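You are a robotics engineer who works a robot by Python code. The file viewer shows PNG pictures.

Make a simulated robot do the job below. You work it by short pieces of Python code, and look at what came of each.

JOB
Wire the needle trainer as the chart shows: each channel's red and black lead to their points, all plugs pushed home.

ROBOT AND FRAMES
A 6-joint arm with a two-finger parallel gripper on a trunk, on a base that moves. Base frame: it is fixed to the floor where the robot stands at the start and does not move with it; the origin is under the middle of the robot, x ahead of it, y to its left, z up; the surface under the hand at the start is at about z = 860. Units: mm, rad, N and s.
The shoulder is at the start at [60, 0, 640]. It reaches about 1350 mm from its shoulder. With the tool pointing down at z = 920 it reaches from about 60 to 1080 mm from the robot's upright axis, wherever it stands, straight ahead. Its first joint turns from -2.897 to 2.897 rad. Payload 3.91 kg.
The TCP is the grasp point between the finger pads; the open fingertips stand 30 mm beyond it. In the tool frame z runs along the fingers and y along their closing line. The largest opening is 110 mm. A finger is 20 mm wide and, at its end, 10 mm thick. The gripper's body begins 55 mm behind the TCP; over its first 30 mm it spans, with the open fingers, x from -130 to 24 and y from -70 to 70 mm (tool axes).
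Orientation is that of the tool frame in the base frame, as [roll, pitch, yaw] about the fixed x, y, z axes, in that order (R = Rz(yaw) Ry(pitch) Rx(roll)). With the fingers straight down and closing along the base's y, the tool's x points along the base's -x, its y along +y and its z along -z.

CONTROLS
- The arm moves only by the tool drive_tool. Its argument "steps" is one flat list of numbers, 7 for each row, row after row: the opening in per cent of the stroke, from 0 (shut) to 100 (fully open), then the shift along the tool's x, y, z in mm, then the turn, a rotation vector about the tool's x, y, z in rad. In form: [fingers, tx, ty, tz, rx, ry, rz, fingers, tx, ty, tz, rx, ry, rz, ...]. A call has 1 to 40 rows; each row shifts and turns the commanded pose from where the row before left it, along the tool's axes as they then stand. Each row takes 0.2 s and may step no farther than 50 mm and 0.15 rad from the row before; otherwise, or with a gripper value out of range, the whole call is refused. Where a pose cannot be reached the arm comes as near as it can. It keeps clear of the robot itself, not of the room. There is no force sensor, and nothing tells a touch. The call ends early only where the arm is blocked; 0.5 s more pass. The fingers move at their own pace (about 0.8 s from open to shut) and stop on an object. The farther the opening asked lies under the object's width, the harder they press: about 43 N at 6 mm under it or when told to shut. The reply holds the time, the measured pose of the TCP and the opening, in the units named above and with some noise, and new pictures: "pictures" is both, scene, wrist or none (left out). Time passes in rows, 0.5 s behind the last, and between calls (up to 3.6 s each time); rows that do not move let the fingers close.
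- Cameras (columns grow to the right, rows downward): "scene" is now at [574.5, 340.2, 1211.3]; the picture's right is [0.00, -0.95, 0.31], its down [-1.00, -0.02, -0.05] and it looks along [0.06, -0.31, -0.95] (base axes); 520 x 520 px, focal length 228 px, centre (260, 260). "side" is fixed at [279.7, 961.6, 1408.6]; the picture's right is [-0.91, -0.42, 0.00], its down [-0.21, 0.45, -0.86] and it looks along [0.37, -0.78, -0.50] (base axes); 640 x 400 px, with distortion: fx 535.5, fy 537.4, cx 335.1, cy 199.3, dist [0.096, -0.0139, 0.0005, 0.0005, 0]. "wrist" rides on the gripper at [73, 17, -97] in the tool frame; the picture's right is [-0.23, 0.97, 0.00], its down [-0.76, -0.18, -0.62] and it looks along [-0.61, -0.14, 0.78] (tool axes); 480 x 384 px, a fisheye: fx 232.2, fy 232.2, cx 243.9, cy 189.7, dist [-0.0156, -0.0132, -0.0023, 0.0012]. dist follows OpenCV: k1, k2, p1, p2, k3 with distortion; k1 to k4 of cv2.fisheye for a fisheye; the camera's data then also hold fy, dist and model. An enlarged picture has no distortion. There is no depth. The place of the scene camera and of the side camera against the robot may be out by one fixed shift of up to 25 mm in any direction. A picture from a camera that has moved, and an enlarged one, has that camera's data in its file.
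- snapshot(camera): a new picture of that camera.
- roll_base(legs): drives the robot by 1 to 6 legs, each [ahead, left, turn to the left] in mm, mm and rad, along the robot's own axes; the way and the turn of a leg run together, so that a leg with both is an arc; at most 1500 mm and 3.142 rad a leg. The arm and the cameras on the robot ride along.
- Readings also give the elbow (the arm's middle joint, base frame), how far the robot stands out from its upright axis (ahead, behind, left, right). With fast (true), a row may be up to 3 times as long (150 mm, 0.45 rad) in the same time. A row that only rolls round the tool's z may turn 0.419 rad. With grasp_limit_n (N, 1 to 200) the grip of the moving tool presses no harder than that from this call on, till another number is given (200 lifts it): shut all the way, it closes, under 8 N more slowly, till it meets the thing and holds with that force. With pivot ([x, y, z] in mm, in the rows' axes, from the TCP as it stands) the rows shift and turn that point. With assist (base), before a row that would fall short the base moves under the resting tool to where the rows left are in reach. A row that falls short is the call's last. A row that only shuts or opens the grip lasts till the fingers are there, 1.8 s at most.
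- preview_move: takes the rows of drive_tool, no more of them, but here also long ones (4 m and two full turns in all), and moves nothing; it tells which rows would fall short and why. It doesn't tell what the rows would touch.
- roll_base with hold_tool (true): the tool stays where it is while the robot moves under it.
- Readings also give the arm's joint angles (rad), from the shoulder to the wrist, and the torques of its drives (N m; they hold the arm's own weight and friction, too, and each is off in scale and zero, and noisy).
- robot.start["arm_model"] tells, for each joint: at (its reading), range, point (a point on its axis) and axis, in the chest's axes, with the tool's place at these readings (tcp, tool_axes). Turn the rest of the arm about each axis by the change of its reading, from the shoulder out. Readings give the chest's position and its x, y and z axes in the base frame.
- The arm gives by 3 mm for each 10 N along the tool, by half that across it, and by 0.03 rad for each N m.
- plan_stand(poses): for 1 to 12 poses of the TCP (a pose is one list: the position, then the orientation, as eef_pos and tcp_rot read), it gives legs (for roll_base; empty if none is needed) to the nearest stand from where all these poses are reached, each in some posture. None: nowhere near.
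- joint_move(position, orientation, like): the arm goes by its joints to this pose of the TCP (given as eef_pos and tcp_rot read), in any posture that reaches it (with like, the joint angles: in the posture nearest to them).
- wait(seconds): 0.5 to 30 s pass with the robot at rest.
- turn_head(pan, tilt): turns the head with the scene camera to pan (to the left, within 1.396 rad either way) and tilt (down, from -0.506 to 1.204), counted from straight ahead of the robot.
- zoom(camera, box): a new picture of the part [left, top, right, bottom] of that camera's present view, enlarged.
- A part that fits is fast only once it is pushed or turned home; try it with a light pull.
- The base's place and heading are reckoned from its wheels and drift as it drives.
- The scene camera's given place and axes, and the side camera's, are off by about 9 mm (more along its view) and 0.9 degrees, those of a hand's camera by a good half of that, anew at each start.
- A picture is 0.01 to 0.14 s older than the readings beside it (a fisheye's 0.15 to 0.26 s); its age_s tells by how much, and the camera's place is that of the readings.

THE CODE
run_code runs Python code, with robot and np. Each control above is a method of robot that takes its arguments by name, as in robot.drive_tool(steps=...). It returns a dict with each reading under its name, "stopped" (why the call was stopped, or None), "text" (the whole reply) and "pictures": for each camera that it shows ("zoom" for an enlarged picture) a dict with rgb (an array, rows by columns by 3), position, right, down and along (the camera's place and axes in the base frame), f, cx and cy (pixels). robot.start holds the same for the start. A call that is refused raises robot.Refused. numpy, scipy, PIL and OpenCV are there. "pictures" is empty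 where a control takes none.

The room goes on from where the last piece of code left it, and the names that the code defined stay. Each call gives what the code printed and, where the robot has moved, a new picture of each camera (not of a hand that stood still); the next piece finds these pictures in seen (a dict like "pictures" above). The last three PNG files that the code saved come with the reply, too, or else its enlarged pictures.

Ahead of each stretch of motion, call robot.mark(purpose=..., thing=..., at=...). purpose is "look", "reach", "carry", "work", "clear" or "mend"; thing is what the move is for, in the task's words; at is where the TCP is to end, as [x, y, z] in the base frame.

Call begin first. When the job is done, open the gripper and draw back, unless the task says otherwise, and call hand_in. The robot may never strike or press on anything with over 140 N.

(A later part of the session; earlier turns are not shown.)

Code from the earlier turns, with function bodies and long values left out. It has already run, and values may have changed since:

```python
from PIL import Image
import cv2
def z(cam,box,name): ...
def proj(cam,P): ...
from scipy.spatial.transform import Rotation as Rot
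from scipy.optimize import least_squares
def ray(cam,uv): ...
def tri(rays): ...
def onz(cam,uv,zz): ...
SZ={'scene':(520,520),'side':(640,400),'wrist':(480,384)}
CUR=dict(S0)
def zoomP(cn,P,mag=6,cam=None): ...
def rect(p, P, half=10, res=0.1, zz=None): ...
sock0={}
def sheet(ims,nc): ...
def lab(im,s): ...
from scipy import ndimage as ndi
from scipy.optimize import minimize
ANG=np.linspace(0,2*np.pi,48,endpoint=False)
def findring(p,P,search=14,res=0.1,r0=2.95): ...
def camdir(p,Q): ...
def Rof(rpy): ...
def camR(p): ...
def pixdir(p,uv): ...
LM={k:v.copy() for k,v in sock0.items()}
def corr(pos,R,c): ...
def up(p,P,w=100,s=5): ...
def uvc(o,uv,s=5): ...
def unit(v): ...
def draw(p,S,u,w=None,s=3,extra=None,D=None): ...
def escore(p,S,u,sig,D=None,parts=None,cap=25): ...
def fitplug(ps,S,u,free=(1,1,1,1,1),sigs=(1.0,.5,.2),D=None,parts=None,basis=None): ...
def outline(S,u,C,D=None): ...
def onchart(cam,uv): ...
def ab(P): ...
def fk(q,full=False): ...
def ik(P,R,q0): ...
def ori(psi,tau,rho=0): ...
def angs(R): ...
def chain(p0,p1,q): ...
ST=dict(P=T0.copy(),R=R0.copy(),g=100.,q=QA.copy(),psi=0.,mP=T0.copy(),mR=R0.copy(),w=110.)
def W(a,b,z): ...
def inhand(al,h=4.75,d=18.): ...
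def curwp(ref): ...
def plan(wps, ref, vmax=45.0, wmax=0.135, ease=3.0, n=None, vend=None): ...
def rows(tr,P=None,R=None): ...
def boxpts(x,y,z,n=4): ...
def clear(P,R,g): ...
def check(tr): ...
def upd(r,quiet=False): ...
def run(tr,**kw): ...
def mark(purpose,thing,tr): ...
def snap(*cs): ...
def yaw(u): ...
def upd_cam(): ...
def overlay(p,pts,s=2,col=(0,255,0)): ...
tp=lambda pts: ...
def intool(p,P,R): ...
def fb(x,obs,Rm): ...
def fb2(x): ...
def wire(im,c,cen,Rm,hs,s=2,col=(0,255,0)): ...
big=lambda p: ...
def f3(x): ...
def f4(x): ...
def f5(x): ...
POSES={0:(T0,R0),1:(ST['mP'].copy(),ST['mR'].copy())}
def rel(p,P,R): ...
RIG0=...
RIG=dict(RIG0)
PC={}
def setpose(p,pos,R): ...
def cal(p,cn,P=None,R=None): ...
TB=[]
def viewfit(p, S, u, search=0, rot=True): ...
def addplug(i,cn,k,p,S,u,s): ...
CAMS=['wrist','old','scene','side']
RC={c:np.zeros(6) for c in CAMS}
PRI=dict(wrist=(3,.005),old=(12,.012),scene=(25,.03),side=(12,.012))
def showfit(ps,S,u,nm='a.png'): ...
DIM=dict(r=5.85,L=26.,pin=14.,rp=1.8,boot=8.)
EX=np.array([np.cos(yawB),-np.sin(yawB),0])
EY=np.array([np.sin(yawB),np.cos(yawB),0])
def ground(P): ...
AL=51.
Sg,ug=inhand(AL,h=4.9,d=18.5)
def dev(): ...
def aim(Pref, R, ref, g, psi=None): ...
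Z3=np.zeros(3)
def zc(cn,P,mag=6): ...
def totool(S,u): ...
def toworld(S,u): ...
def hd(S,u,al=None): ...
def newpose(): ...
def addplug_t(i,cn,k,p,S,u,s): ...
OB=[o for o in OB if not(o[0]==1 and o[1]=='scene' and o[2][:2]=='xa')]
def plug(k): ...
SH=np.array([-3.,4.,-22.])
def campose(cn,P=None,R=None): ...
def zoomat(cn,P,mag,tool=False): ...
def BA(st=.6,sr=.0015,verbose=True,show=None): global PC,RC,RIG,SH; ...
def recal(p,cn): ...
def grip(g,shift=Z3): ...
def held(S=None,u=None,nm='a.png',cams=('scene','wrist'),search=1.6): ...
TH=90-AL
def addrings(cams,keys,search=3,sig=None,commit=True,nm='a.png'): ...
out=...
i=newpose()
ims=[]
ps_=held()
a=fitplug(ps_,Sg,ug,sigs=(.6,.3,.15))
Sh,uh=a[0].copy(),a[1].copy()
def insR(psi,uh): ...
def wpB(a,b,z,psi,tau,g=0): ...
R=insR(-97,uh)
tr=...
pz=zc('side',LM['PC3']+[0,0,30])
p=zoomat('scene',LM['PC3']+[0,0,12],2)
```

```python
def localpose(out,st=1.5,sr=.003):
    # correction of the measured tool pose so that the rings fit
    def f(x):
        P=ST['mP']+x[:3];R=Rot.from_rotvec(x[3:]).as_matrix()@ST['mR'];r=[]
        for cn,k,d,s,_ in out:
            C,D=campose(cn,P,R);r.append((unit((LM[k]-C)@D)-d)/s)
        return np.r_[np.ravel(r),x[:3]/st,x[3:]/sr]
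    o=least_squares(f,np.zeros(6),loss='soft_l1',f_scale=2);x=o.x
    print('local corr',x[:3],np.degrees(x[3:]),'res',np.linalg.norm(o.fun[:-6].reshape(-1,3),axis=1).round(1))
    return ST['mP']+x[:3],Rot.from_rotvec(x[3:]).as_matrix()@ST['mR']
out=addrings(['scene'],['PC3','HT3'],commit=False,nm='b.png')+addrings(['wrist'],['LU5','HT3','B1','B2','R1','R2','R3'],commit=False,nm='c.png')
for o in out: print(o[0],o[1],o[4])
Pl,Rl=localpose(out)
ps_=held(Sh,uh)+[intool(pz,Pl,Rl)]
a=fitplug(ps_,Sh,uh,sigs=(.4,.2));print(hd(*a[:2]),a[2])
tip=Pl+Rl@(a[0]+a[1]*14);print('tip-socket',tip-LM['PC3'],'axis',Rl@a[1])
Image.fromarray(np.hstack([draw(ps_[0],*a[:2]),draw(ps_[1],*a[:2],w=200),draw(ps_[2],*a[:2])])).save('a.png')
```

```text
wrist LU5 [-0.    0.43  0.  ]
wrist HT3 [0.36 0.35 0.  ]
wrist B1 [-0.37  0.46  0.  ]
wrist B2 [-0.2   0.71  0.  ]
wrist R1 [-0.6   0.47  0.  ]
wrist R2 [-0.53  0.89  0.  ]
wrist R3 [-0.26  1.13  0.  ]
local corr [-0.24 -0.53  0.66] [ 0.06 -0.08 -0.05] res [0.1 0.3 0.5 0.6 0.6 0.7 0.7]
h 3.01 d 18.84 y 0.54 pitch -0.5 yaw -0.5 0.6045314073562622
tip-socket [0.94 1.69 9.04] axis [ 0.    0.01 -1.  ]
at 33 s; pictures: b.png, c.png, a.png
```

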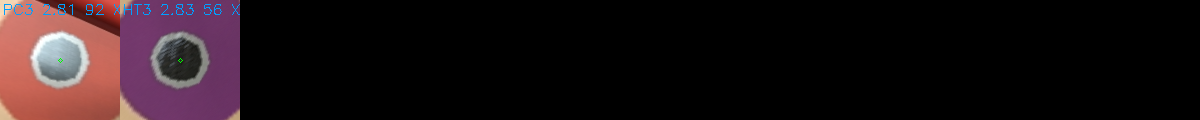

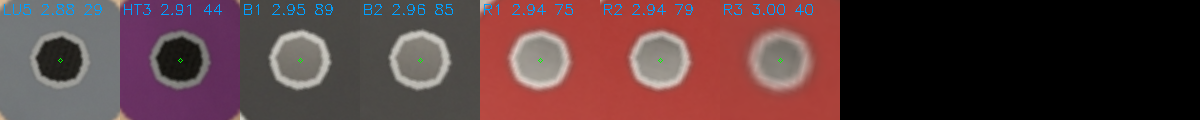

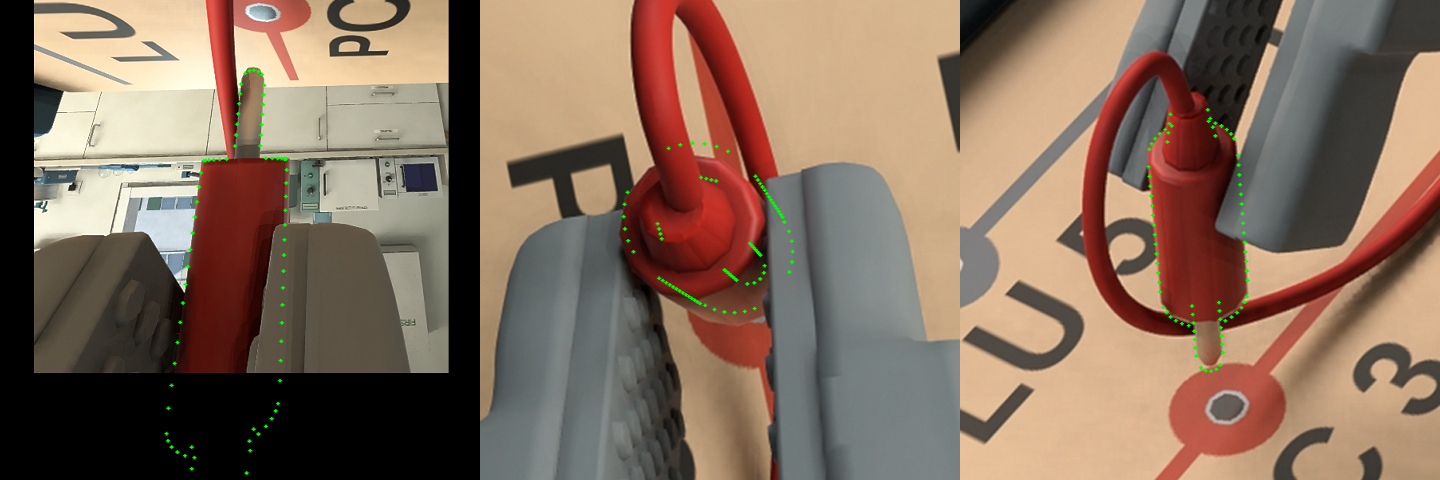

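```python
def model_pts(S,u,C):
    # outline in plug-fixed parameters, so that it can be moved rigidly during a fit
    D=DIM;w=C-S;w=w-u*(w@u);dw=np.linalg.norm(w);w/=dw;n=np.cross(u,w)
    P=[];N=[];front=(C-S)@u>0;back=(C-(S-u*D['L']))@u<0;axial=abs(unit(C-S)@u)>.9
    for sg in(1,-1):
        for r,ts in((D['r'],-np.linspace(1.5,D['L']-1.5,5 if axial else 14)),(D['rp'],np.linspace(1,D['pin']-3.5,8))):
            c_=min(r/dw,.95);e=w*c_+sg*n*np.sqrt(1-c_**2)
            for t in ts: P.append(S+u*t+e*r);N.append(e)
    for a in np.radians(np.arange(-80,81,8)):
        if abs(a)>.4 or not front: e=(-w if front else w)*np.cos(a)+n*np.sin(a);P.append(S+e*(D['r']-.05));N.append(unit(e+u*(0 if axial else 3)))
        if abs(a)>.5 or axial: e=(-w if back else w)*np.cos(a)+n*np.sin(a);P.append(S-u*(D['L']-.3)+e*(D['r']-.05));N.append(unit(e-u*(0 if axial else 3)))
    v=unit(S+u*D['pin']-C);tt=unit(u-v*(u@v));n2=np.cross(v,tt)
    for t,r in((13.9,0),(13.5,.8),(13.5,-.8),(12.3,1.35),(12.3,-1.35)): P.append(S+u*t+n2*r);N.append(unit(tt*(t-12)+n2*r*1.5))
    return np.array(P),np.array(N)
def visible(P,C,S,u,wd,p):
    t=np.linspace(.6,70,200);d=C-P;d/=np.linalg.norm(d,axis=1)[:,None];X=P[:,None]+d[:,None]*t[None,:,None];ok=t[None]<np.linalg.norm(C-P,axis=1)[:,None]
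    hid=np.zeros(len(P),bool)
    if wd is not None: hid|=((np.abs(X[...,0])<10.4)&(np.abs(X[...,1])>wd/2-.3)&(np.abs(X[...,1])<wd/2+12)&(X[...,2]<30.4)&ok).any(1)
    s=(X-S)@u;rr=np.linalg.norm(X-S-s[...,None]*u,axis=2);hid|=((s<-.2)&(s>-DIM['L']+.5)&(rr<DIM['r']-.35)).any(1)
    q=proj(p,P);H,Wd=p['rgb'].shape[:2]
    return ~hid&(q[:,0]>4)&(q[:,0]<Wd-4)&(q[:,1]>4)&(q[:,1]<H-4)
def edge(p,P,N,sig,cap=25):
    key=('g2',sig)
    if key not in p:
        pxmm=p['f']/((P.mean(0)-p['position'])@p['along']);im=np.log(p['rgb'].astype(np.float32)+12)*60
        p[key]=(cv2.GaussianBlur(im,(0,0),max(.6,sig*pxmm)),max(.7,sig*pxmm))
    im,h=p[key];a=proj(p,P);b=proj(p,P+N*.1)-a;b/=np.linalg.norm(b,axis=1)[:,None]+1e-9;q=np.r_[a+b*h,a-b*h]-.5
    val=np.stack([ndi.map_coordinates(im[...,c],[q[:,1],q[:,0]],order=1,mode='nearest') for c in range(3)],1)
    return np.log1p(np.linalg.norm(val[:len(a)]-val[len(a):],axis=1)/cap).mean()
def fit2(ps,S,u,wd=None,sigs=(.5,.25,.12),free=(1,1,1,1,1),starts=((0,0),),wts=None):
    # all in the tool frame
    fr=np.array(free,bool);S=np.array(S,float);u=unit(u);wts=wts or [1]*len(ps)
    for k,sig in enumerate(sigs):
        M=[]
        for p in ps:
            P,N=model_pts(S,u,p['position']);m=visible(P,p['position'],S,u,wd,p);M.append((P[m],N[m]))
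        e1=unit(np.array([0,1.,0])-u*u[1]);e2=np.cross(e1,u);c=S-u*12
        def tf(y):
            x=np.zeros(5);x[fr]=y;return Rot.from_rotvec(np.cross(u,e1*x[3]+e2*x[4])/15).as_matrix(),u*x[0]+e1*x[1]+e2*x[2]
        def f(y):
            Rm,t=tf(y);return -sum(w_*edge(p,(P-c)@Rm.T+c+t,N,sig) for p,(P,N),w_ in zip(ps,M,wts) if len(P)>3)
        n=fr.sum();best=None
        for s0 in(starts if k==0 else((0,0),)):
            x0=np.array([0,s0[0],s0[1],0,0.])[fr]
            o=minimize(f,x0,method='Nelder-Mead',options=dict(initial_simplex=x0+np.r_[np.zeros((1,n)),np.eye(n)*sig*1.3],xatol=.01,fatol=1e-4))
            if best is None or o.fun<best.fun: best=o
        Rm,t=tf(best.x);S=Rm@(S-c)+c+t;u=Rm@u
    return S,u,-best.fun/sum(wts)
def draw2(p,S,u,wd=None,half=None,extra=None,flip=False):
    P,N=model_pts(S,u,p['position']);m=visible(P,p['position'],S,u,wd,p)
    ax=abs(unit(p['position']-S)@u)>.9;c=S-u*(18 if ax else 0);u0,v0=proj(p,c)[0];w=(half or (13 if ax else 30))*p['f']/((c-p['position'])@p['along']);s=240/w;l=u0-w;t=v0-w
    im=cv2.warpAffine(p['rgb'],np.array([[s,0,-l*s+(s-1)/2],[0,s,-t*s+(s-1)/2]]),(480,480),flags=cv2.INTER_CUBIC)
    for X,col in((P[m],(0,255,0)),(extra,(0,120,255))):
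        if X is None or not len(X): continue
        for q in np.clip((proj(p,X)-[l,t])*s-.5,-999,999): cv2.circle(im,(int(q[0]*16),int(q[1]*16)),18,col,-1,cv2.LINE_AA,4)
    return im[::-1,::-1] if flip else im
for sel in([0,1],[0,2],[0,1,2]):
    a=fit2([ps_[j] for j in sel],Sh,uh,ST['w'],starts=((0,0),(0,-1),(0,1)));print(sel,hd(*a[:2]),a[2],'tip-socket',Pl+Rl@(a[0]+a[1]*14)-LM['PC3'])
ringt=lambda k,Pl,Rl:(LM[k]+np.c_[np.cos(ANG[::3]),np.sin(ANG[::3]),0*ANG[::3]]*2.9-Pl)@Rl
Image.fromarray(np.hstack([draw2(p,*a[:2],ST['w'],extra=ringt('PC3',Pl,Rl),flip=j==0) for j,p in enumerate(ps_)])).save('a.png')
```

```text
[0, 1] h 3.41 d 18.63 y 0.37 pitch -3.5 yaw 0.6 0.809441328048706 tip-socket [1.43 2.75 9.28]
[0, 2] h 3.04 d 18.82 y 0.58 pitch -0.5 yaw -0.4 0.8833991885185242 tip-socket [0.99 1.66 9.05]
[0, 1, 2] h 3.63 d 18.70 y 0.28 pitch -2.3 yaw 0.4 0.7060041427612305 tip-socket [1.12 1.92 9.19]
at 33 s; pictures: a.png
```

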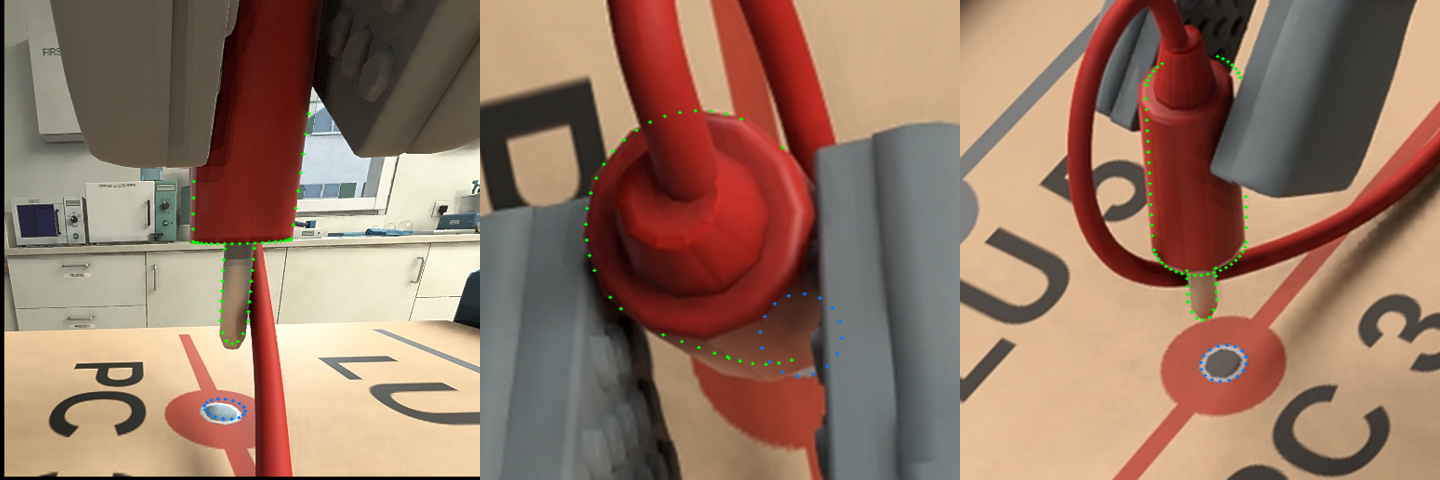

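```python
src_BA=None
def BA(st=.6,sr=.0015,verbose=True,show=None):
    global RC,PC,RIG,SH
    used=sorted({o[2] for o in OB});li={k:i for i,k in enumerate(used)};pl=sorted(POSES);pi={k:i for i,k in enumerate(pl)}
    x0=np.r_[np.concatenate([RC[c] for c in CAMS]),SH,np.concatenate([PC.get(v,np.zeros(6)) for v in pl]),np.concatenate([LM[k] for k in used]),DIM['pin']];n0=27+6*len(pl)
    op=np.array([pi[o[0]] for o in OB]);oc=np.array([CAMS.index(o[1]) for o in OB]);ol=np.array([li[o[2]] for o in OB]);od=np.array([o[3] for o in OB]);os_=np.array([o[4] for o in OB])
    tp_=np.array([pi[o[0]] for o in TB]);tc=np.array([CAMS.index(o[1]) for o in TB]);tq=np.array([o[2] for o in TB]);td=np.array([o[3] for o in TB]);ts=np.array([o[4] for o in TB])
    P0=np.array([POSES[k][0] for k in pl]);Q0=np.array([POSES[k][1] for k in pl]);C0=np.array([RIG0[c][0] for c in CAMS]);D0=np.array([RIG0[c][1] for c in CAMS])
    prs=np.array([np.r_[[PRI[c][0]]*3,[PRI[c][1]]*3] for c in CAMS])
    grps=[[li[k] for k in used if k in sock0 and k[0] in 'RB'],[li[k] for k in used if k in sock0 and k[0] not in 'RB']]
    flat=[li[k] for k in used if k[0] in 'nf' and k[-1] in 'SE'];pr=np.array([(li[k],li[k[:-1]+'E']) for k in used if k[-1]=='S'])
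    tt=np.array([(li[k],li[k[:-1]+'S'],li[k[:-1]+'E']) for k in used if k[-1]=='T'])
    def res(x,split=False):
        rc=x[:24].reshape(4,6);sh=x[24:27];pc=x[27:n0].reshape(-1,6);L=x[n0:-1].reshape(-1,3)
        C=C0+rc[:,:3];D=D0@Rot.from_rotvec(rc[:,3:]).as_matrix();P=P0+pc[:,:3];Q=Rot.from_rotvec(pc[:,3:]).as_matrix()@Q0
        def see(X,ip,ic):
            Xt=np.where((ic==3)[:,None],X,np.einsum('ni,nij->nj',X-P[ip]-(ic>0)[:,None]*sh,Q[ip]));d=np.einsum('ni,nij->nj',Xt-C[ic],D[ic]);n=np.linalg.norm(d,axis=1);return d/n[:,None],n
        d,n=see(L[ol],op,oc);d2,n2=see(P[tp_]+np.einsum('nij,nj->ni',Q[tp_],tq),tp_,tc)
        if split: return rc,pc,L,C,D,np.linalg.norm(d-od,axis=1)*n,np.linalg.norm(d2-td,axis=1)*n2
        return np.concatenate([((d-od)/os_[:,None]).ravel(),((d2-td)/ts[:,None]).ravel(),(rc/prs).ravel(),sh/20,(pc/np.r_[[st]*3,[sr]*3]).ravel()]+[(L[g,2]-L[g,2].mean())/.1 for g in grps]+[(L[flat,2]-L[flat,2].mean())/.5,(np.linalg.norm(L[pr[:,0]]-L[pr[:,1]],axis=1)-DIM['L'])/.4,((L[tt[:,0]]-L[tt[:,1]]-(L[tt[:,1]]-L[tt[:,2]])*x[-1]/DIM['L'])/.05).ravel(),[(x[-1]-14)/.3]])
    o=least_squares(res,x0,loss='soft_l1',f_scale=2,x_scale='jac',ftol=1e-5)
    rc,pc,L,C,D,e,e2=res(o.x,True);SH=o.x[24:27].copy()
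    RC={c:rc[i] for i,c in enumerate(CAMS)};PC={k:pc[i] for i,k in enumerate(pl)};RIG={c:(C[i],D[i]) for i,c in enumerate(CAMS)}
    for k in used: LM[k]=L[li[k]].copy()
    sg=np.sqrt(np.diag(np.linalg.pinv(o.jac.T@o.jac)))
    if verbose:
        print('cost %.1f n %d'%(o.cost,len(o.fun)),'shift',SH,'+-',sg[24:27],'pin %.2f'%o.x[-1])
        for i,c in enumerate(CAMS): print(c,C[i],np.degrees(rc[i,3:]),'+-',sg[6*i:6*i+3],np.degrees(sg[6*i+3:6*i+6]))
        for k in (show or pl):
            print('pose',k,PC[k][:3],np.degrees(PC[k][3:]),{c:(int(m.sum()),round(float(e[m].max()),2)) for i,c in enumerate(CAMS) for m in[(op==pi[k])&(oc==i)] if m.any()})
        print('last res',[(o_[1],o_[2],round(float(x),2)) for o_,x in zip(OB[-10:],e[-10:])])
        print('R1',LM['R1'],sg[n0+3*li['R1']:n0+3*li['R1']+3],'PC8',LM['PC8'],'tray plug z %.2f'%L[flat,2].mean())
def addrings(cams,keys,search=3,nm=None):
    out=[];ims=[]
    for cn in cams:
        for k in keys:
            c=cal(CUR[cn],cn);u,v=proj(c,LM[k])[0];Wd,H=SZ[cn]
            if not(6<u<Wd-6 and 6<v<H-6) or (LM[k]-c['position'])@c['along']<5: continue
            dist=np.linalg.norm(LM[k]-c['position']);p=zc(cn,LM[k],float(np.clip(dist/14,2,6)))
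            Q,r,s=findring(p,LM[k],search=search,r0=2.9);ok=2.7<r<3.2 and s>12
            ims.append(lab(rect(p,Q,half=6,res=0.1),f'{k} {r:.2f} {s:.0f}'+('' if ok else ' X')));cv2.circle(ims[-1],(60,60),2,(0,255,0),1)
            if ok: out.append((cn,k,camdir(p,Q),max(4e-4,.06/dist),Q-LM[k]))
    if ims and nm: Image.fromarray(sheet(ims,10)).save(nm)
    return out
out=addrings(['scene'],['PC3','HT3'])+out;print([(o[0],o[1],o[4]) for o in out[:2]])
i=newpose()
for cn,k,d,s,_ in out: OB.append((i,cn,k,d,s))
f0=fit2(ps_[:1],Sh,uh,ST['w']);f2=fit2(ps_[2:],*fit2([ps_[0],ps_[2]],Sh,uh,ST['w'])[:2],ST['w'],sigs=(.25,.12))
f1=max([fit2(ps_[1:2],Sh+(uu-uh)*26,uu,ST['w'],free=(0,1,1,1,1),sigs=(.25,.12)) for uu in[unit(uh+np.array([np.sin(np.radians(AL)),0,np.cos(np.radians(AL))])*t) for t in(-.04,0,.04)]],key=lambda a:a[2])
for f in(f0,f1,f2): print(hd(*f[:2]),f[2])
Image.fromarray(np.hstack([draw2(p,*f[:2],ST['w'],flip=j==0) for j,(p,f) in enumerate(zip(ps_,(f0,f1,f2)))])).save('a.png')
```

```text
[('scene', 'PC3', array([-1.26, -1.74,  0.  ])), ('scene', 'HT3', array([ 0.53, -1.85,  0.  ]))]
h 3.23 d 18.96 y 0.31 pitch 2.3 yaw -0.7 1.1561814546585083
h 2.62 d 18.54 y -1.26 pitch -7.3 yaw -9.4 0.7326692938804626
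h 3.31 d 18.86 y 0.90 pitch -0.3 yaw -0.4 0.831503689289093
at 33 s; pictures: a.png
```

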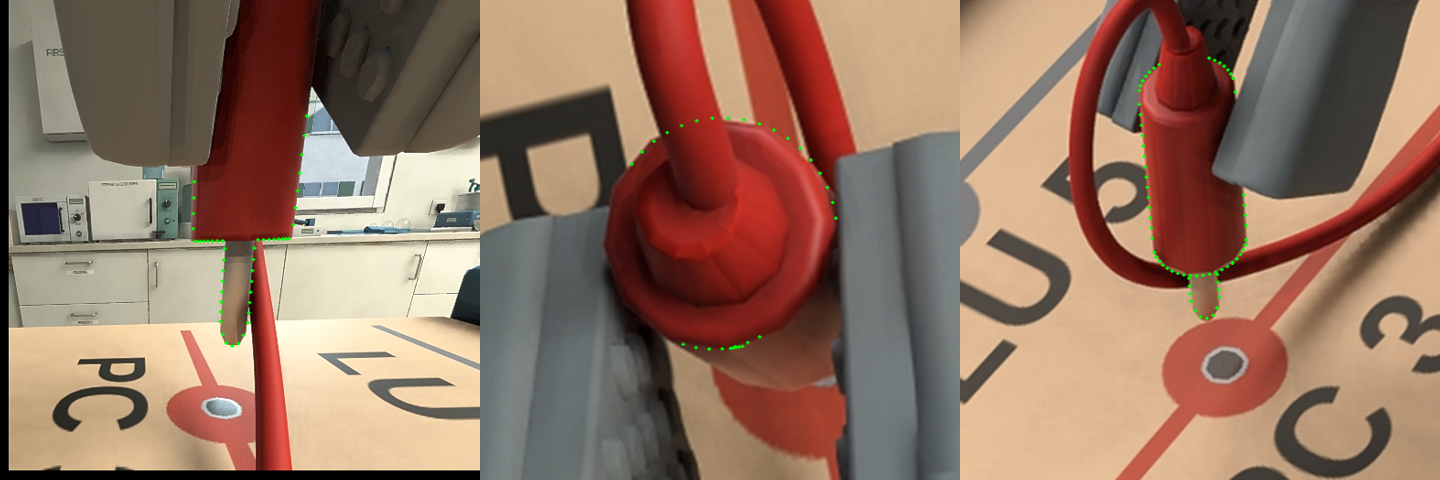

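```python
def addpts(i,cn,k,p,f,which,s):
    for nm in which:
        Q=f[0]+f[1]*{'S':0,'E':-DIM['L']+(.3 if cn=='wrist' else 0),'T':DIM['pin']}[nm]
        OB.append((i,cn,k+nm,camdir(p,Q),s/np.linalg.norm(Q-p['position'])));LM.setdefault(k+nm,POSES[i][0]+POSES[i][1]@Q)
addpts(i,'scene','h%d'%i,ps_[0],f0,'ST',.1);addpts(i,'side','h%d'%i,ps_[2],f2,'STE',.15);addpts(i,'wrist','h%d'%i,ps_[1],f1,'E',.12)
BA()
Pl=ST['mP']+PC[i][:3];Rl=Rot.from_rotvec(PC[i][3:]).as_matrix()@ST['mR']
Sh=Rl.T@(LM['h%dS'%i]-Pl);uh=Rl.T@unit(LM['h%dS'%i]-LM['h%dE'%i]);print(hd(Sh,uh),'tip-socket',LM['h%dT'%i]-LM['PC3'],Rl@uh)
```

```text
cost 54.5 n 850 shift [ -1.97   8.29 -12.44] +- [0.2  0.13 0.19] pin 14.13
wrist [ 74.42  17.23 -91.73] [ 0.03 -0.01  0.14] +- [0.21 0.21 0.23] [0.07 0.06 0.06]
old [-114.17  -44.55   -1.3 ] [ 0.01 -0.02  0.13] +- [0.49 0.41 0.31] [0.08 0.07 0.06]
scene [-34.    -7.66   0.  ] [ 0.01 -0.05  0.03] +- [0.18 0.21 0.2 ] [0.07 0.07 0.07]
side [ 279.25  969.35 1395.39] [-0.01  0.08  0.01] +- [0.78 0.84 0.75] [0.03 0.04 0.04]
pose 0 [-0.42 -0.2  -0.34] [-0.05  0.01  0.05] {'wrist': (24, 0.14), 'old': (57, 0.83), 'side': (65, 2.43)}
pose 1 [-0.13  0.53 -0.35] [ 0.01 -0.01 -0.02] {'wrist': (7, 0.42), 'scene': (3, 0.31)}
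pose 2 [-0.02 -0.37  0.51] [-0.   -0.02 -0.02] {'wrist': (2, 0.2), 'scene': (2, 0.06)}
pose 3 [ 0.32 -0.23 -0.1 ] [0.   0.02 0.04] {'wrist': (10, 0.24), 'scene': (2, 0.48)}
pose 4 [0.2  0.31 0.11] [ 0.07  0.01 -0.01] {'wrist': (17, 0.15), 'scene': (12, 0.14)}
pose 5 [ 0.04 -0.03  0.17] [-0.05 -0.   -0.08] {'wrist': (8, 0.26), 'scene': (4, 0.11), 'side': (3, 0.23)}
last res [('wrist', 'B2', 0.02), ('wrist', 'R1', 0.04), ('wrist', 'R2', 0.04), ('wrist', 'R3', 0.04), ('scene', 'h5S', 0.08), ('scene', 'h5T', 0.05), ('side', 'h5S', 0.08), ('side', 'h5T', 0.04), ('side', 'h5E', 0.23), ('wrist', 'h5E', 0.15)]
R1 [693.36 601.59 910.34] [0.52 0.49 0.41] PC8 [506.11 297.74 896.39] tray plug z 871.91
h 3.86 d 18.34 y 0.44 pitch -0.9 yaw -0.3 tip-socket [1.32 1.22 9.01] [ 0.    0.02 -1.  ]
at 33 s; pictures: none, as the robot has not moved
```

```python
R=insR(-117,uh);tgt=LM['PC3']-PC[i][:3]
wp=aim(tgt+[0,0,14+3.5],R,Sh,0)
tr=plan([wp+np.r_[EX*13-EY*3+[0,0,-.5],8,0,0,0],wp],Sh,vmax=8,wmax=.09);check(tr)
mark('mend','cable of the red lead, clear of PC 3',tr);r=run(tr,pictures='both')
snap('side');pz=zc('side',LM['PC3']+[0,0,25]);Image.fromarray(big(pz)).save('a.png')
```

```text
8 rows; max step 6.4 mm 0.086 rad; joint margin 0.25 at (7, 5); max dq 0.15 {'body': (81.6, 4), 'head': (32.7, 3), 'cam': (174.1, 3), 'wrist': (141.3, 3), 'fing': (23.7, 4)}
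t 34.5 tcp [525.  586.7 949.9] meas-cmd [-0.8  -2.01 -0.57] rot [-0.13  0.06  0.24] w 10.6 stopped None
at 35 s; pictures: scene, wrist, side, a.png
```

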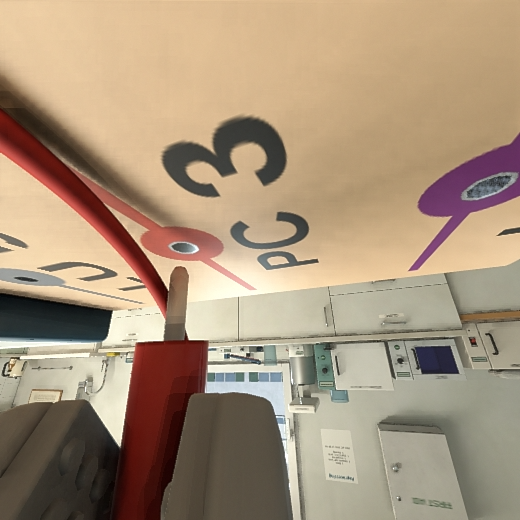

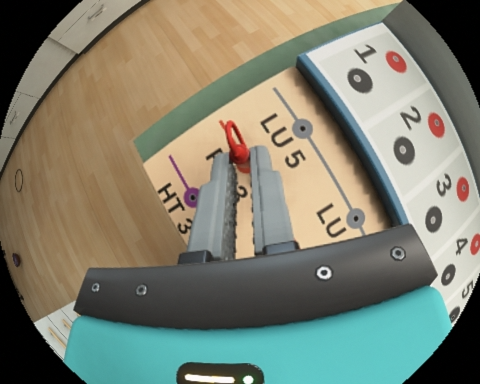

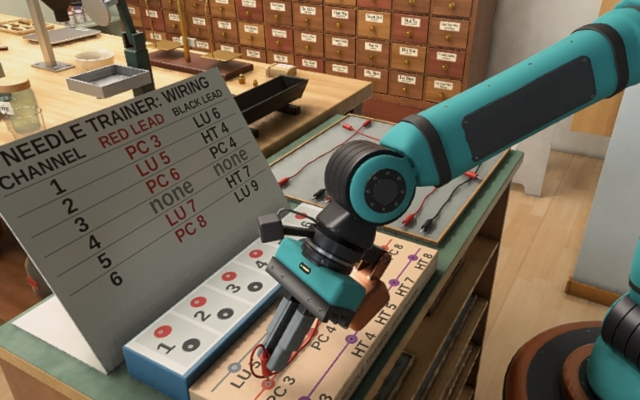

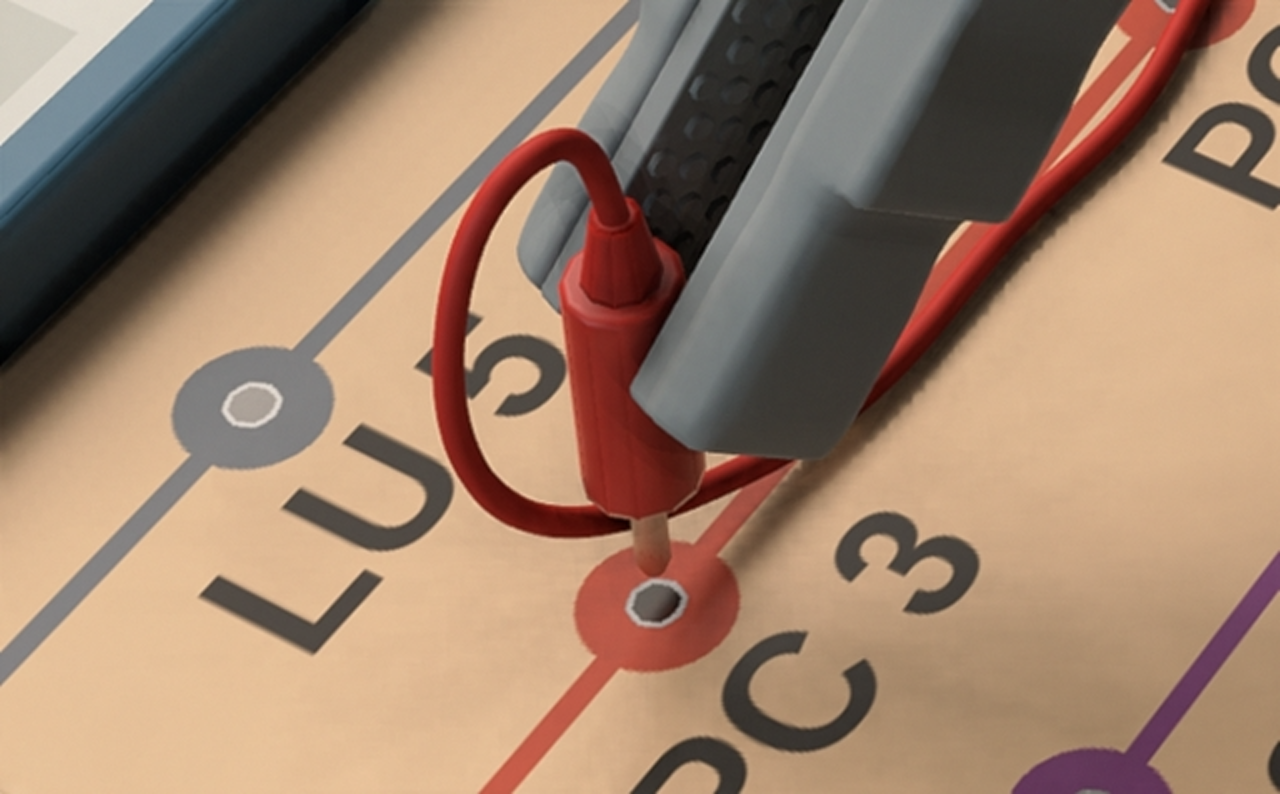

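```python
snap('scene','wrist')
cs=cal(CUR['scene'],'scene')
sidec=np.array([(450,440),(480,495),(520,520),(560,525),(600,520),(640,514),(700,495),(760,464),(820,445),(880,395),(950,305)])/2
from scipy.interpolate import splprep,splev
sc_=np.array(splev(np.linspace(0,1,300),splprep(sidec.T,s=0,k=2)[0])).T
for uv in[(165,305),(150,272),(130,243),(105,216),(75,188),(40,157),(5,125)]:
    c=[tri([ray(cs,uv),ray(pz,q)]) for q in sc_];P,e=min(c,key=lambda x:x[1][0]);d=ab(P)-ab(LM['PC3']);print(uv,d,round(np.hypot(*d[:2]),1),round(e[0],2))
def rearfit(p,E,u,wd):
    # rear face of the held plug in the wrist view: circle
    e1=unit(np.array([0,1.,0])-u*u[1]);e2=np.cross(e1,u);A=np.radians(np.arange(0,360,8));N=np.outer(np.cos(A),e1)+np.outer(np.sin(A),e2);m=np.abs(N[:,1])<.86;N=N[m]
    for sig in(.4,.15):
        f=lambda x:-edge(p,E+e1*x[0]+e2*x[1]+N*(DIM['r']-.05),N,sig)
        g=np.arange(-2,2.1,.4) if sig>.3 else [0];x0=np.array(min([(a,b) for a in np.array(g)/2 for b in g],key=f))
        o=minimize(f,x0,method='Nelder-Mead',options=dict(initial_simplex=x0+np.r_[[[0,0]],np.eye(2)*sig],xatol=.01));E=E+e1*o.x[0]+e2*o.x[1]
    return E,-o.fun,E+N*(DIM['r']-.05)
def locate(k,wkeys,side=True,skeys=None,nm='a.png'):
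    global Sh,uh,Pl,Rl,LOC
    out=addrings(['scene'],skeys or [k])+addrings(['wrist'],wkeys);print([(o[0][0],o[1],o[4][:2].round(1).tolist()) for o in out])
    Pl,Rl=localpose(out)
    ps=held(Sh,uh);ps[0]=intool(cal(ps[0],'scene',Pl,Rl),Pl,Rl)
    f0=fit2(ps[:1],Sh,uh,ST['w'],starts=((0,0),(-1,0),(1,0)));E,se,cp=rearfit(ps[1],Sh-uh*(DIM['L']-.3),uh,ST['w'])
    ob=[(ps[0],f0[0],0,.1),(ps[0],f0[0]+f0[1]*DIM['pin'],DIM['pin'],.1),(ps[1],E,-DIM['L']+.3,.15)]
    ims=[None,None]
    if side:
        pz=intool(zc('side',LM[k]+[0,0,20]),Pl,Rl);f2=fit2([ps[0],pz],Sh,uh,ST['w']);f2=fit2([pz],*f2[:2],ST['w'],sigs=(.25,.12),free=(1,1,1,0,0));ps.append(pz)
        ob+=[(pz,f2[0],0,.2),(pz,f2[0]+f2[1]*DIM['pin'],DIM['pin'],.2)]
    e1=unit(np.array([0,1.,0])-uh*uh[1]);e2=np.cross(e1,uh);mk=lambda x:(Sh+x[:3],unit(uh+e1*x[3]+e2*x[4]))
    def f(x):
        S,u=mk(x);r=[np.cross(S+u*t-p['position'],unit(Q-p['position']))/s for p,Q,t,s in ob]
        return np.r_[np.ravel(r),((S+u*5)-(f0[0]+f0[1]*5))@e2/.5,u[1]/.01,(S-u*19)[1]/.4,x[4]/.05]
    o=least_squares(f,np.zeros(5),loss='soft_l1',f_scale=2);Sh,uh=mk(o.x);LOC=(out,ob)
    print('scene only:',hd(*f0[:2]),'%.2f'%f0[2],'rear %.2f'%se,'\njoint:',hd(Sh,uh),'res',np.linalg.norm(o.fun[:-4].reshape(-1,3),axis=1).round(1))
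    tip=Pl+Rl@(Sh+uh*DIM['pin']);print('tip-socket',tip-LM[k],'axis deg',np.degrees((Rl@uh)[:2]))
    ims=[draw2(p,Sh,uh,ST['w'],extra=ringt(k,Pl,Rl) if j!=1 else cp,flip=j==0) for j,p in enumerate(ps)]
    Image.fromarray(np.hstack(ims)).save(nm)
    return tip-LM[k]
DIM['pin']=14.1
err=locate('PC3',['LU5','LU6','B1','B2','R1','R2'])
```

```text
(165, 305) [-12.44 -17.65  15.73] 21.6 0.0
(150, 272) [ -6.17 -13.86  10.39] 15.2 0.0
(130, 243) [ -5.85 -17.1    7.79] 18.1 0.0
(105, 216) [  7.8  -11.7   -2.48] 14.1 0.0
(75, 188) [ 15.68 -13.15  -9.71] 20.5 0.01
(40, 157) [ -5.94 -27.     4.26] 27.6 0.01
(5, 125) [ -5.32 -29.32   3.  ] 29.8 0.01
[('s', 'PC3', [0.2, 0.0]), ('w', 'LU5', [-1.5, -0.4]), ('w', 'LU6', [-1.7, -0.3]), ('w', 'B1', [-1.5, -0.6]), ('w', 'B2', [-1.7, -0.6]), ('w', 'R1', [-1.5, -0.8]), ('w', 'R2', [-1.7, -0.8])]
local corr [ 1.31  0.65 -0.5 ] [-0.3  -0.21  0.11] res [14.2  2.   2.5  1.8  0.5  0.1  2.6]
scene only: h 3.11 d 18.19 y 0.40 pitch 0.5 yaw -0.1 1.17 rear 0.74 
joint: h 3.28 d 18.71 y 0.21 pitch -3.4 yaw 1.3 res [5.  1.7 1.  2.8 2. ]
tip-socket [3.31 1.8  2.77] axis deg [2.74 1.27]
at 35 s; pictures: a.png
```

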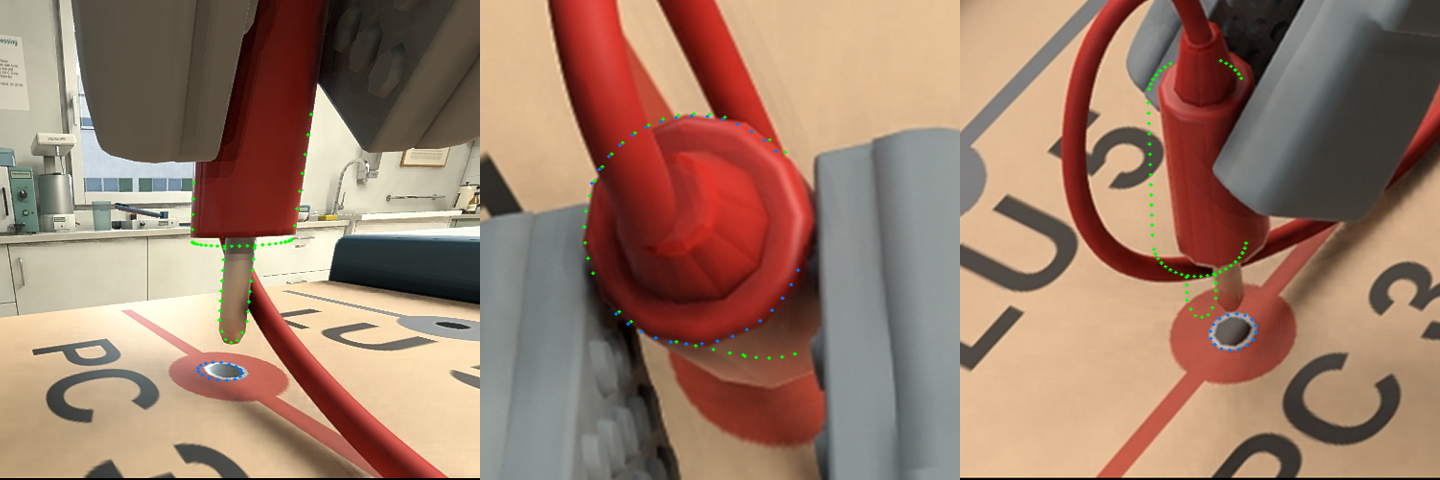

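```python
np.set_printoptions(precision=3)
old={c:CUR[c] for c in CUR}
snap('scene','wrist','side')
for c in('scene','wrist'):
    for nm,p in(('prev',old[c]),('new',CUR[c])):
        print(c,nm,p['position'],'in tool',ST['mR'].T@(p['position']-ST['mP']),np.degrees(Rot.from_matrix(ST['mR'].T@camR(p)).as_rotvec()),p['age_s'])
np.set_printoptions(precision=2)
out=addrings(['scene'],['PC3','HT3','LU5'],nm='b.png')+addrings(['wrist'],['LU5','LU6','B1','B2','R1','R2']);print([(o[0][0],o[1],o[4][:2].round(1).tolist()) for o in out])
pz2=zc('side',LM['PC3']+[0,0,25]);print(np.abs(pz2['rgb'].astype(int)-pz['rgb']).mean())
Image.fromarray(np.hstack([pz['rgb'][:,160:480],pz2['rgb'][:,160:480]])).resize((1280,794)).save('a.png')
```

```text
scene prev [503.9 555.3 930.1] in tool [-41.741  -4.819  -7.596] [-21.867  25.628 -87.06 ] 0.103
scene new [503.9 555.3 930.1] in tool [-41.741  -4.819  -7.596] [-21.867  25.628 -87.06 ] 0.103
wrist prev [ 540.   577.9 1073.7] in tool [ 75.465  17.9   -98.048] [-27.262 -34.487  98.77 ] 0.227
wrist new [ 540.   577.9 1073.7] in tool [ 75.465  17.9   -98.048] [-27.262 -34.487  98.77 ] 0.227
[('s', 'PC3', [0.2, 0.0]), ('s', 'HT3', [0.1, 0.0]), ('s', 'LU5', [-2.7, -3.0]), ('w', 'LU5', [-1.5, -0.4]), ('w', 'LU6', [-1.7, -0.3]), ('w', 'B1', [-1.5, -0.6]), ('w', 'B2', [-1.7, -0.6]), ('w', 'R1', [-1.5, -0.8]), ('w', 'R2', [-1.7, -0.8])]
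0.8006979429051218
at 35 s; pictures: b.png, a.png
```

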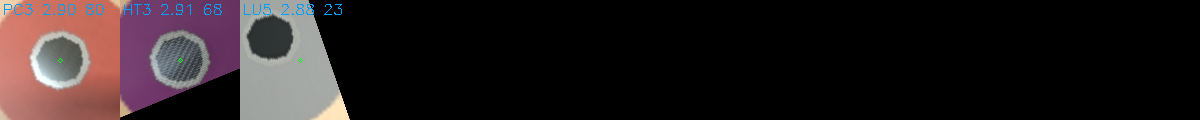

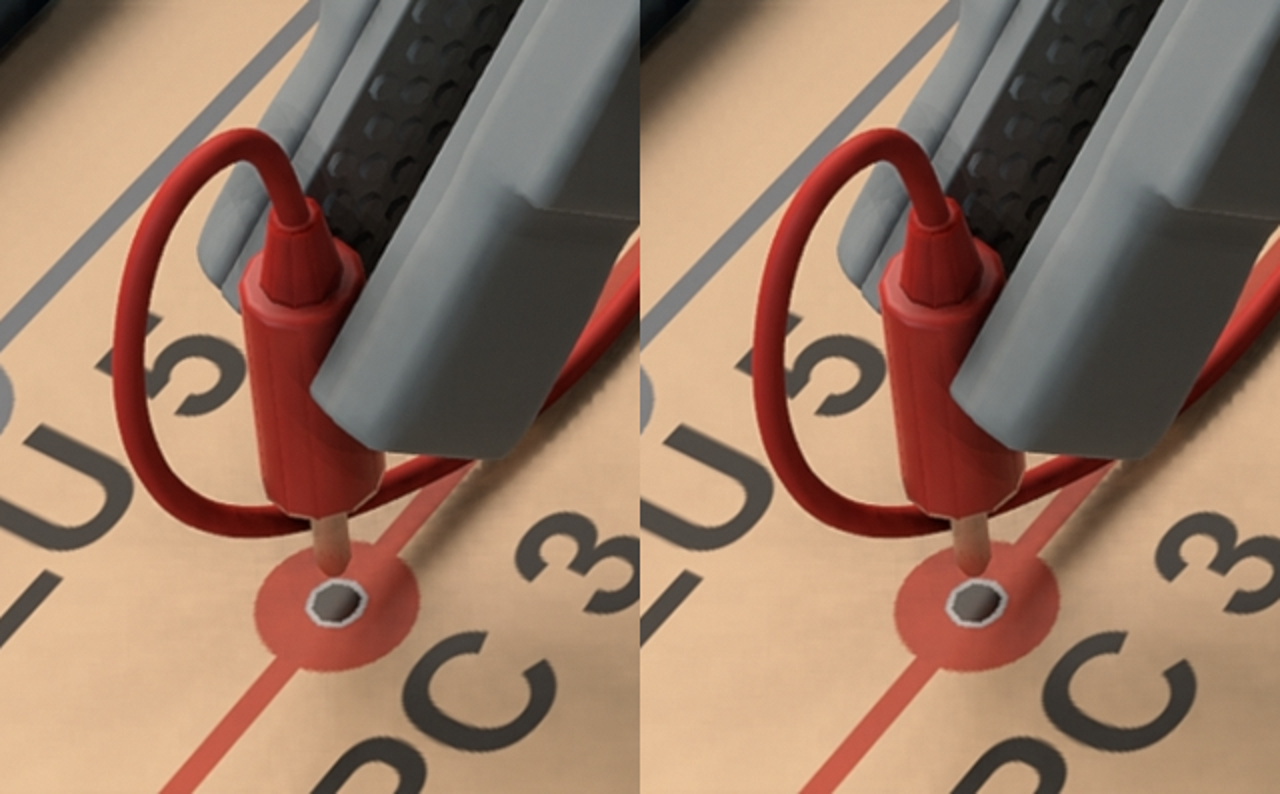

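```python
r=robot.wait(seconds=.5);upd(r);snap('scene','wrist','side')
Sh,uh=Rl.T@Z3+inhand(AL,h=3.8,d=18.4)[0],inhand(AL)[1]
err=locate('PC3',['LU5','LU6','B1','B2','R1','R2'],skeys=['PC3','HT3'])
p=cal(robot.zoom(camera='scene',box=[0,110,240,350])['pictures']['zoom'],'scene',Pl,Rl)
C=LM['PC3'];ex=[C+np.r_[rr*np.cos(a_),rr*np.sin(a_),0] for rr in(6,) for a_ in ANG]
Image.fromarray(overlay(p,np.array(ex))[::-1,::-1]).save('b.png');pcab=p
```

```text
t 35.0 tcp [524.9 586.8 950.1] meas-cmd [-0.9  -1.91 -0.37] rot [0.01 0.09 0.37] w 10.6 stopped None
[('s', 'PC3', [0.0, -0.3]), ('s', 'HT3', [0.7, -0.4]), ('w', 'LU5', [-0.2, -0.0]), ('w', 'LU6', [0.1, 0.2]), ('w', 'B1', [-0.2, 0.0]), ('w', 'B2', [-0.2, 0.1]), ('w', 'R1', [-0.3, 0.0]), ('w', 'R2', [-0.3, 0.2])]
local corr [-0.32 -0.15  0.34] [ 0.04 -0.11  0.04] res [3.1 2.7 3.9 0.4 1.4 1.6 1.3 0.2]
scene only: h 2.83 d 18.30 y 0.60 pitch 0.8 yaw -0.2 1.15 rear 0.79 
joint: h 4.06 d 18.24 y 0.16 pitch -0.6 yaw 0.3 res [0.6 1.3 0.1 1.3 1.8]
tip-socket [-0.06 -0.18  4.42] axis deg [ 0.43 -0.31]
at 35 s; pictures: scene, wrist, side, a.png, b.png
```

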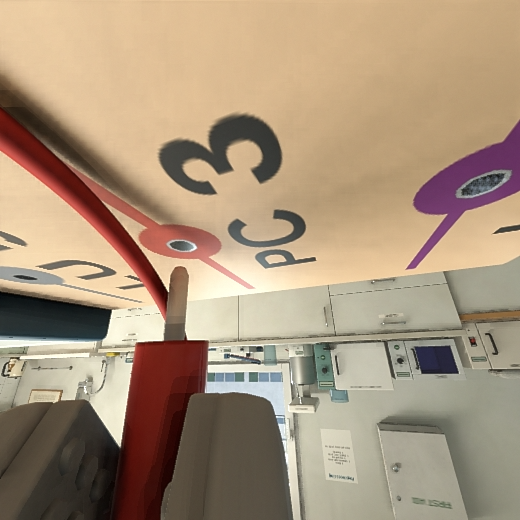

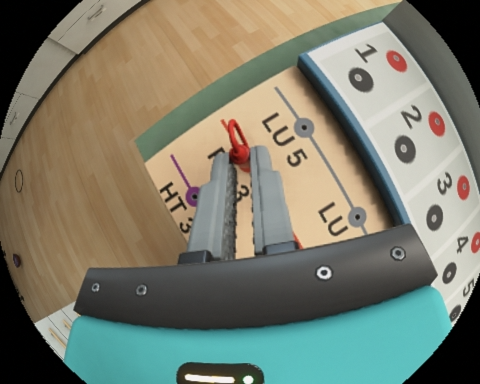

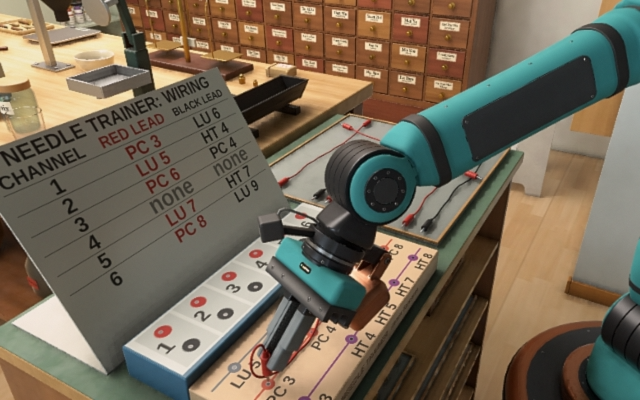

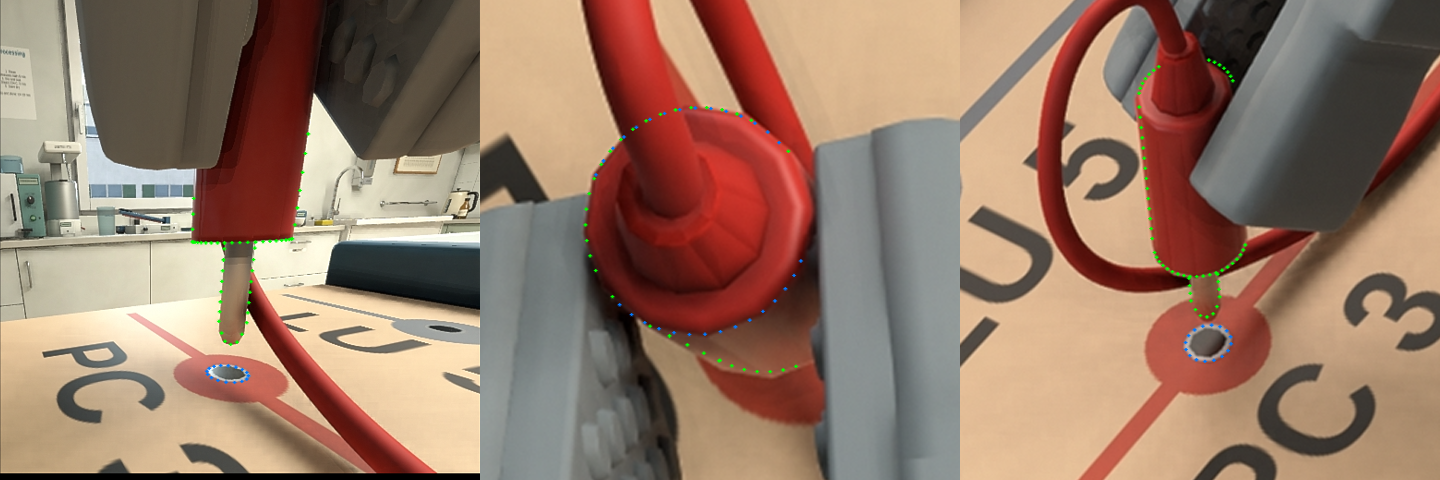

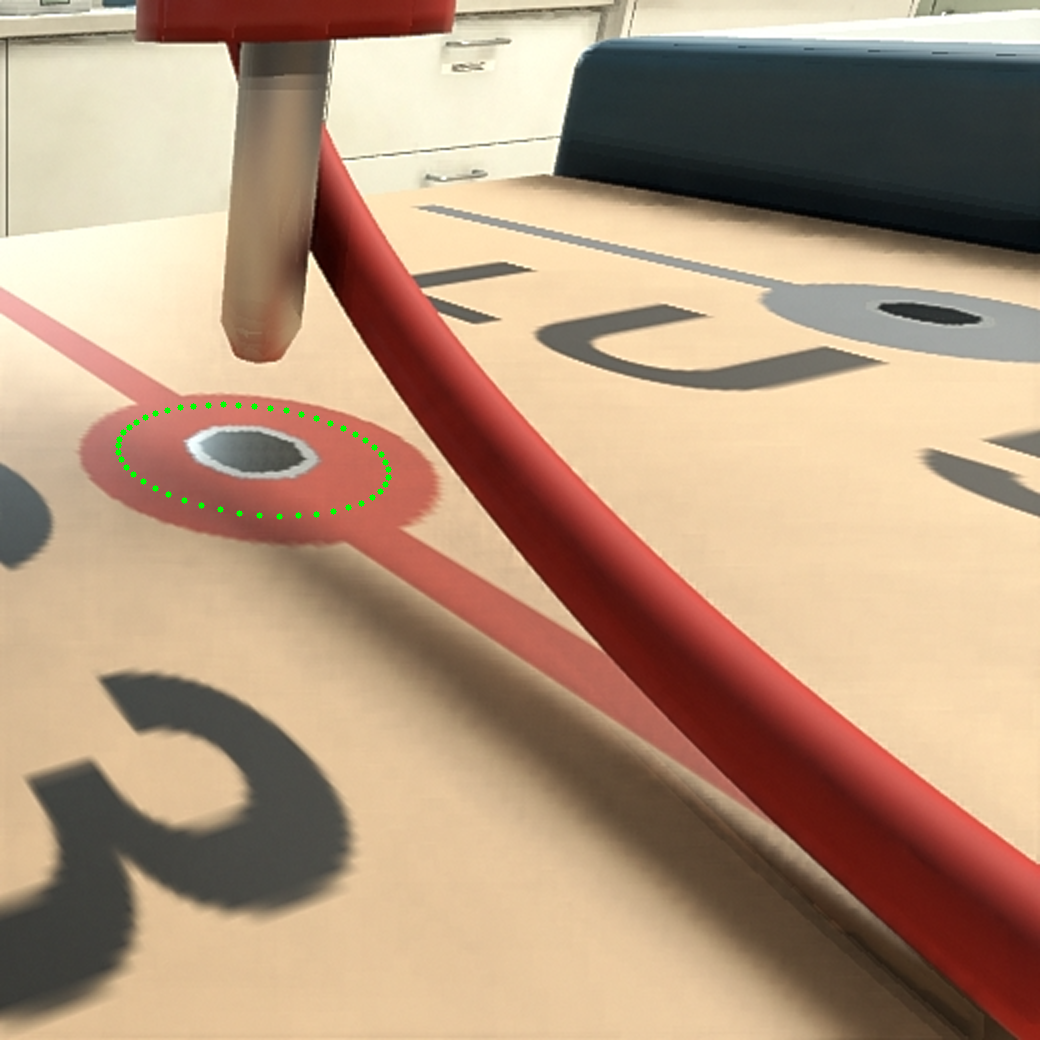

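```python
def line(steps,g=None,base=None):
    P=ST['P'] if base is None else base
    return [(P+np.array(s,float),ST['R'],ST['g'] if g is None else g,ST['psi']) for s in steps]
hold=lambda tr,n=1: tr+[tr[-1]]*n
dev0=dev()[0].copy();tq0=ST['tq'].copy();e=err.copy();zhome=ST['mP'][2]-e[2]-DIM['pin']
tr=hold(line([(-e[0],-e[1],-z) for z in(1,3,5.5,8,10.5,13,14)]))
mark('work','red plug into PC 3',tr);r=run(tr,pictures='both');print('gap',ST['mP'][2]-zhome,'dev change',dev()[0]-dev0,'torque',ST['tq']-tq0)
snap('side');pz=zc('side',LM['PC3']+[0,0,20]);Image.fromarray(big(pz)).save('a.png')
```

```text
t 36.7 tcp [525.6 586.  937.5] meas-cmd [-0.25 -2.89  1.03] rot [ 0.09 -0.15  0.34] w 10.6 stopped None
gap 5.924607207446456 dev change [ 0.64 -0.98  1.4 ] torque [-1.33  2.24  2.1  -0.13  0.56  0.15]
at 37 s; pictures: scene, wrist, side, a.png
```

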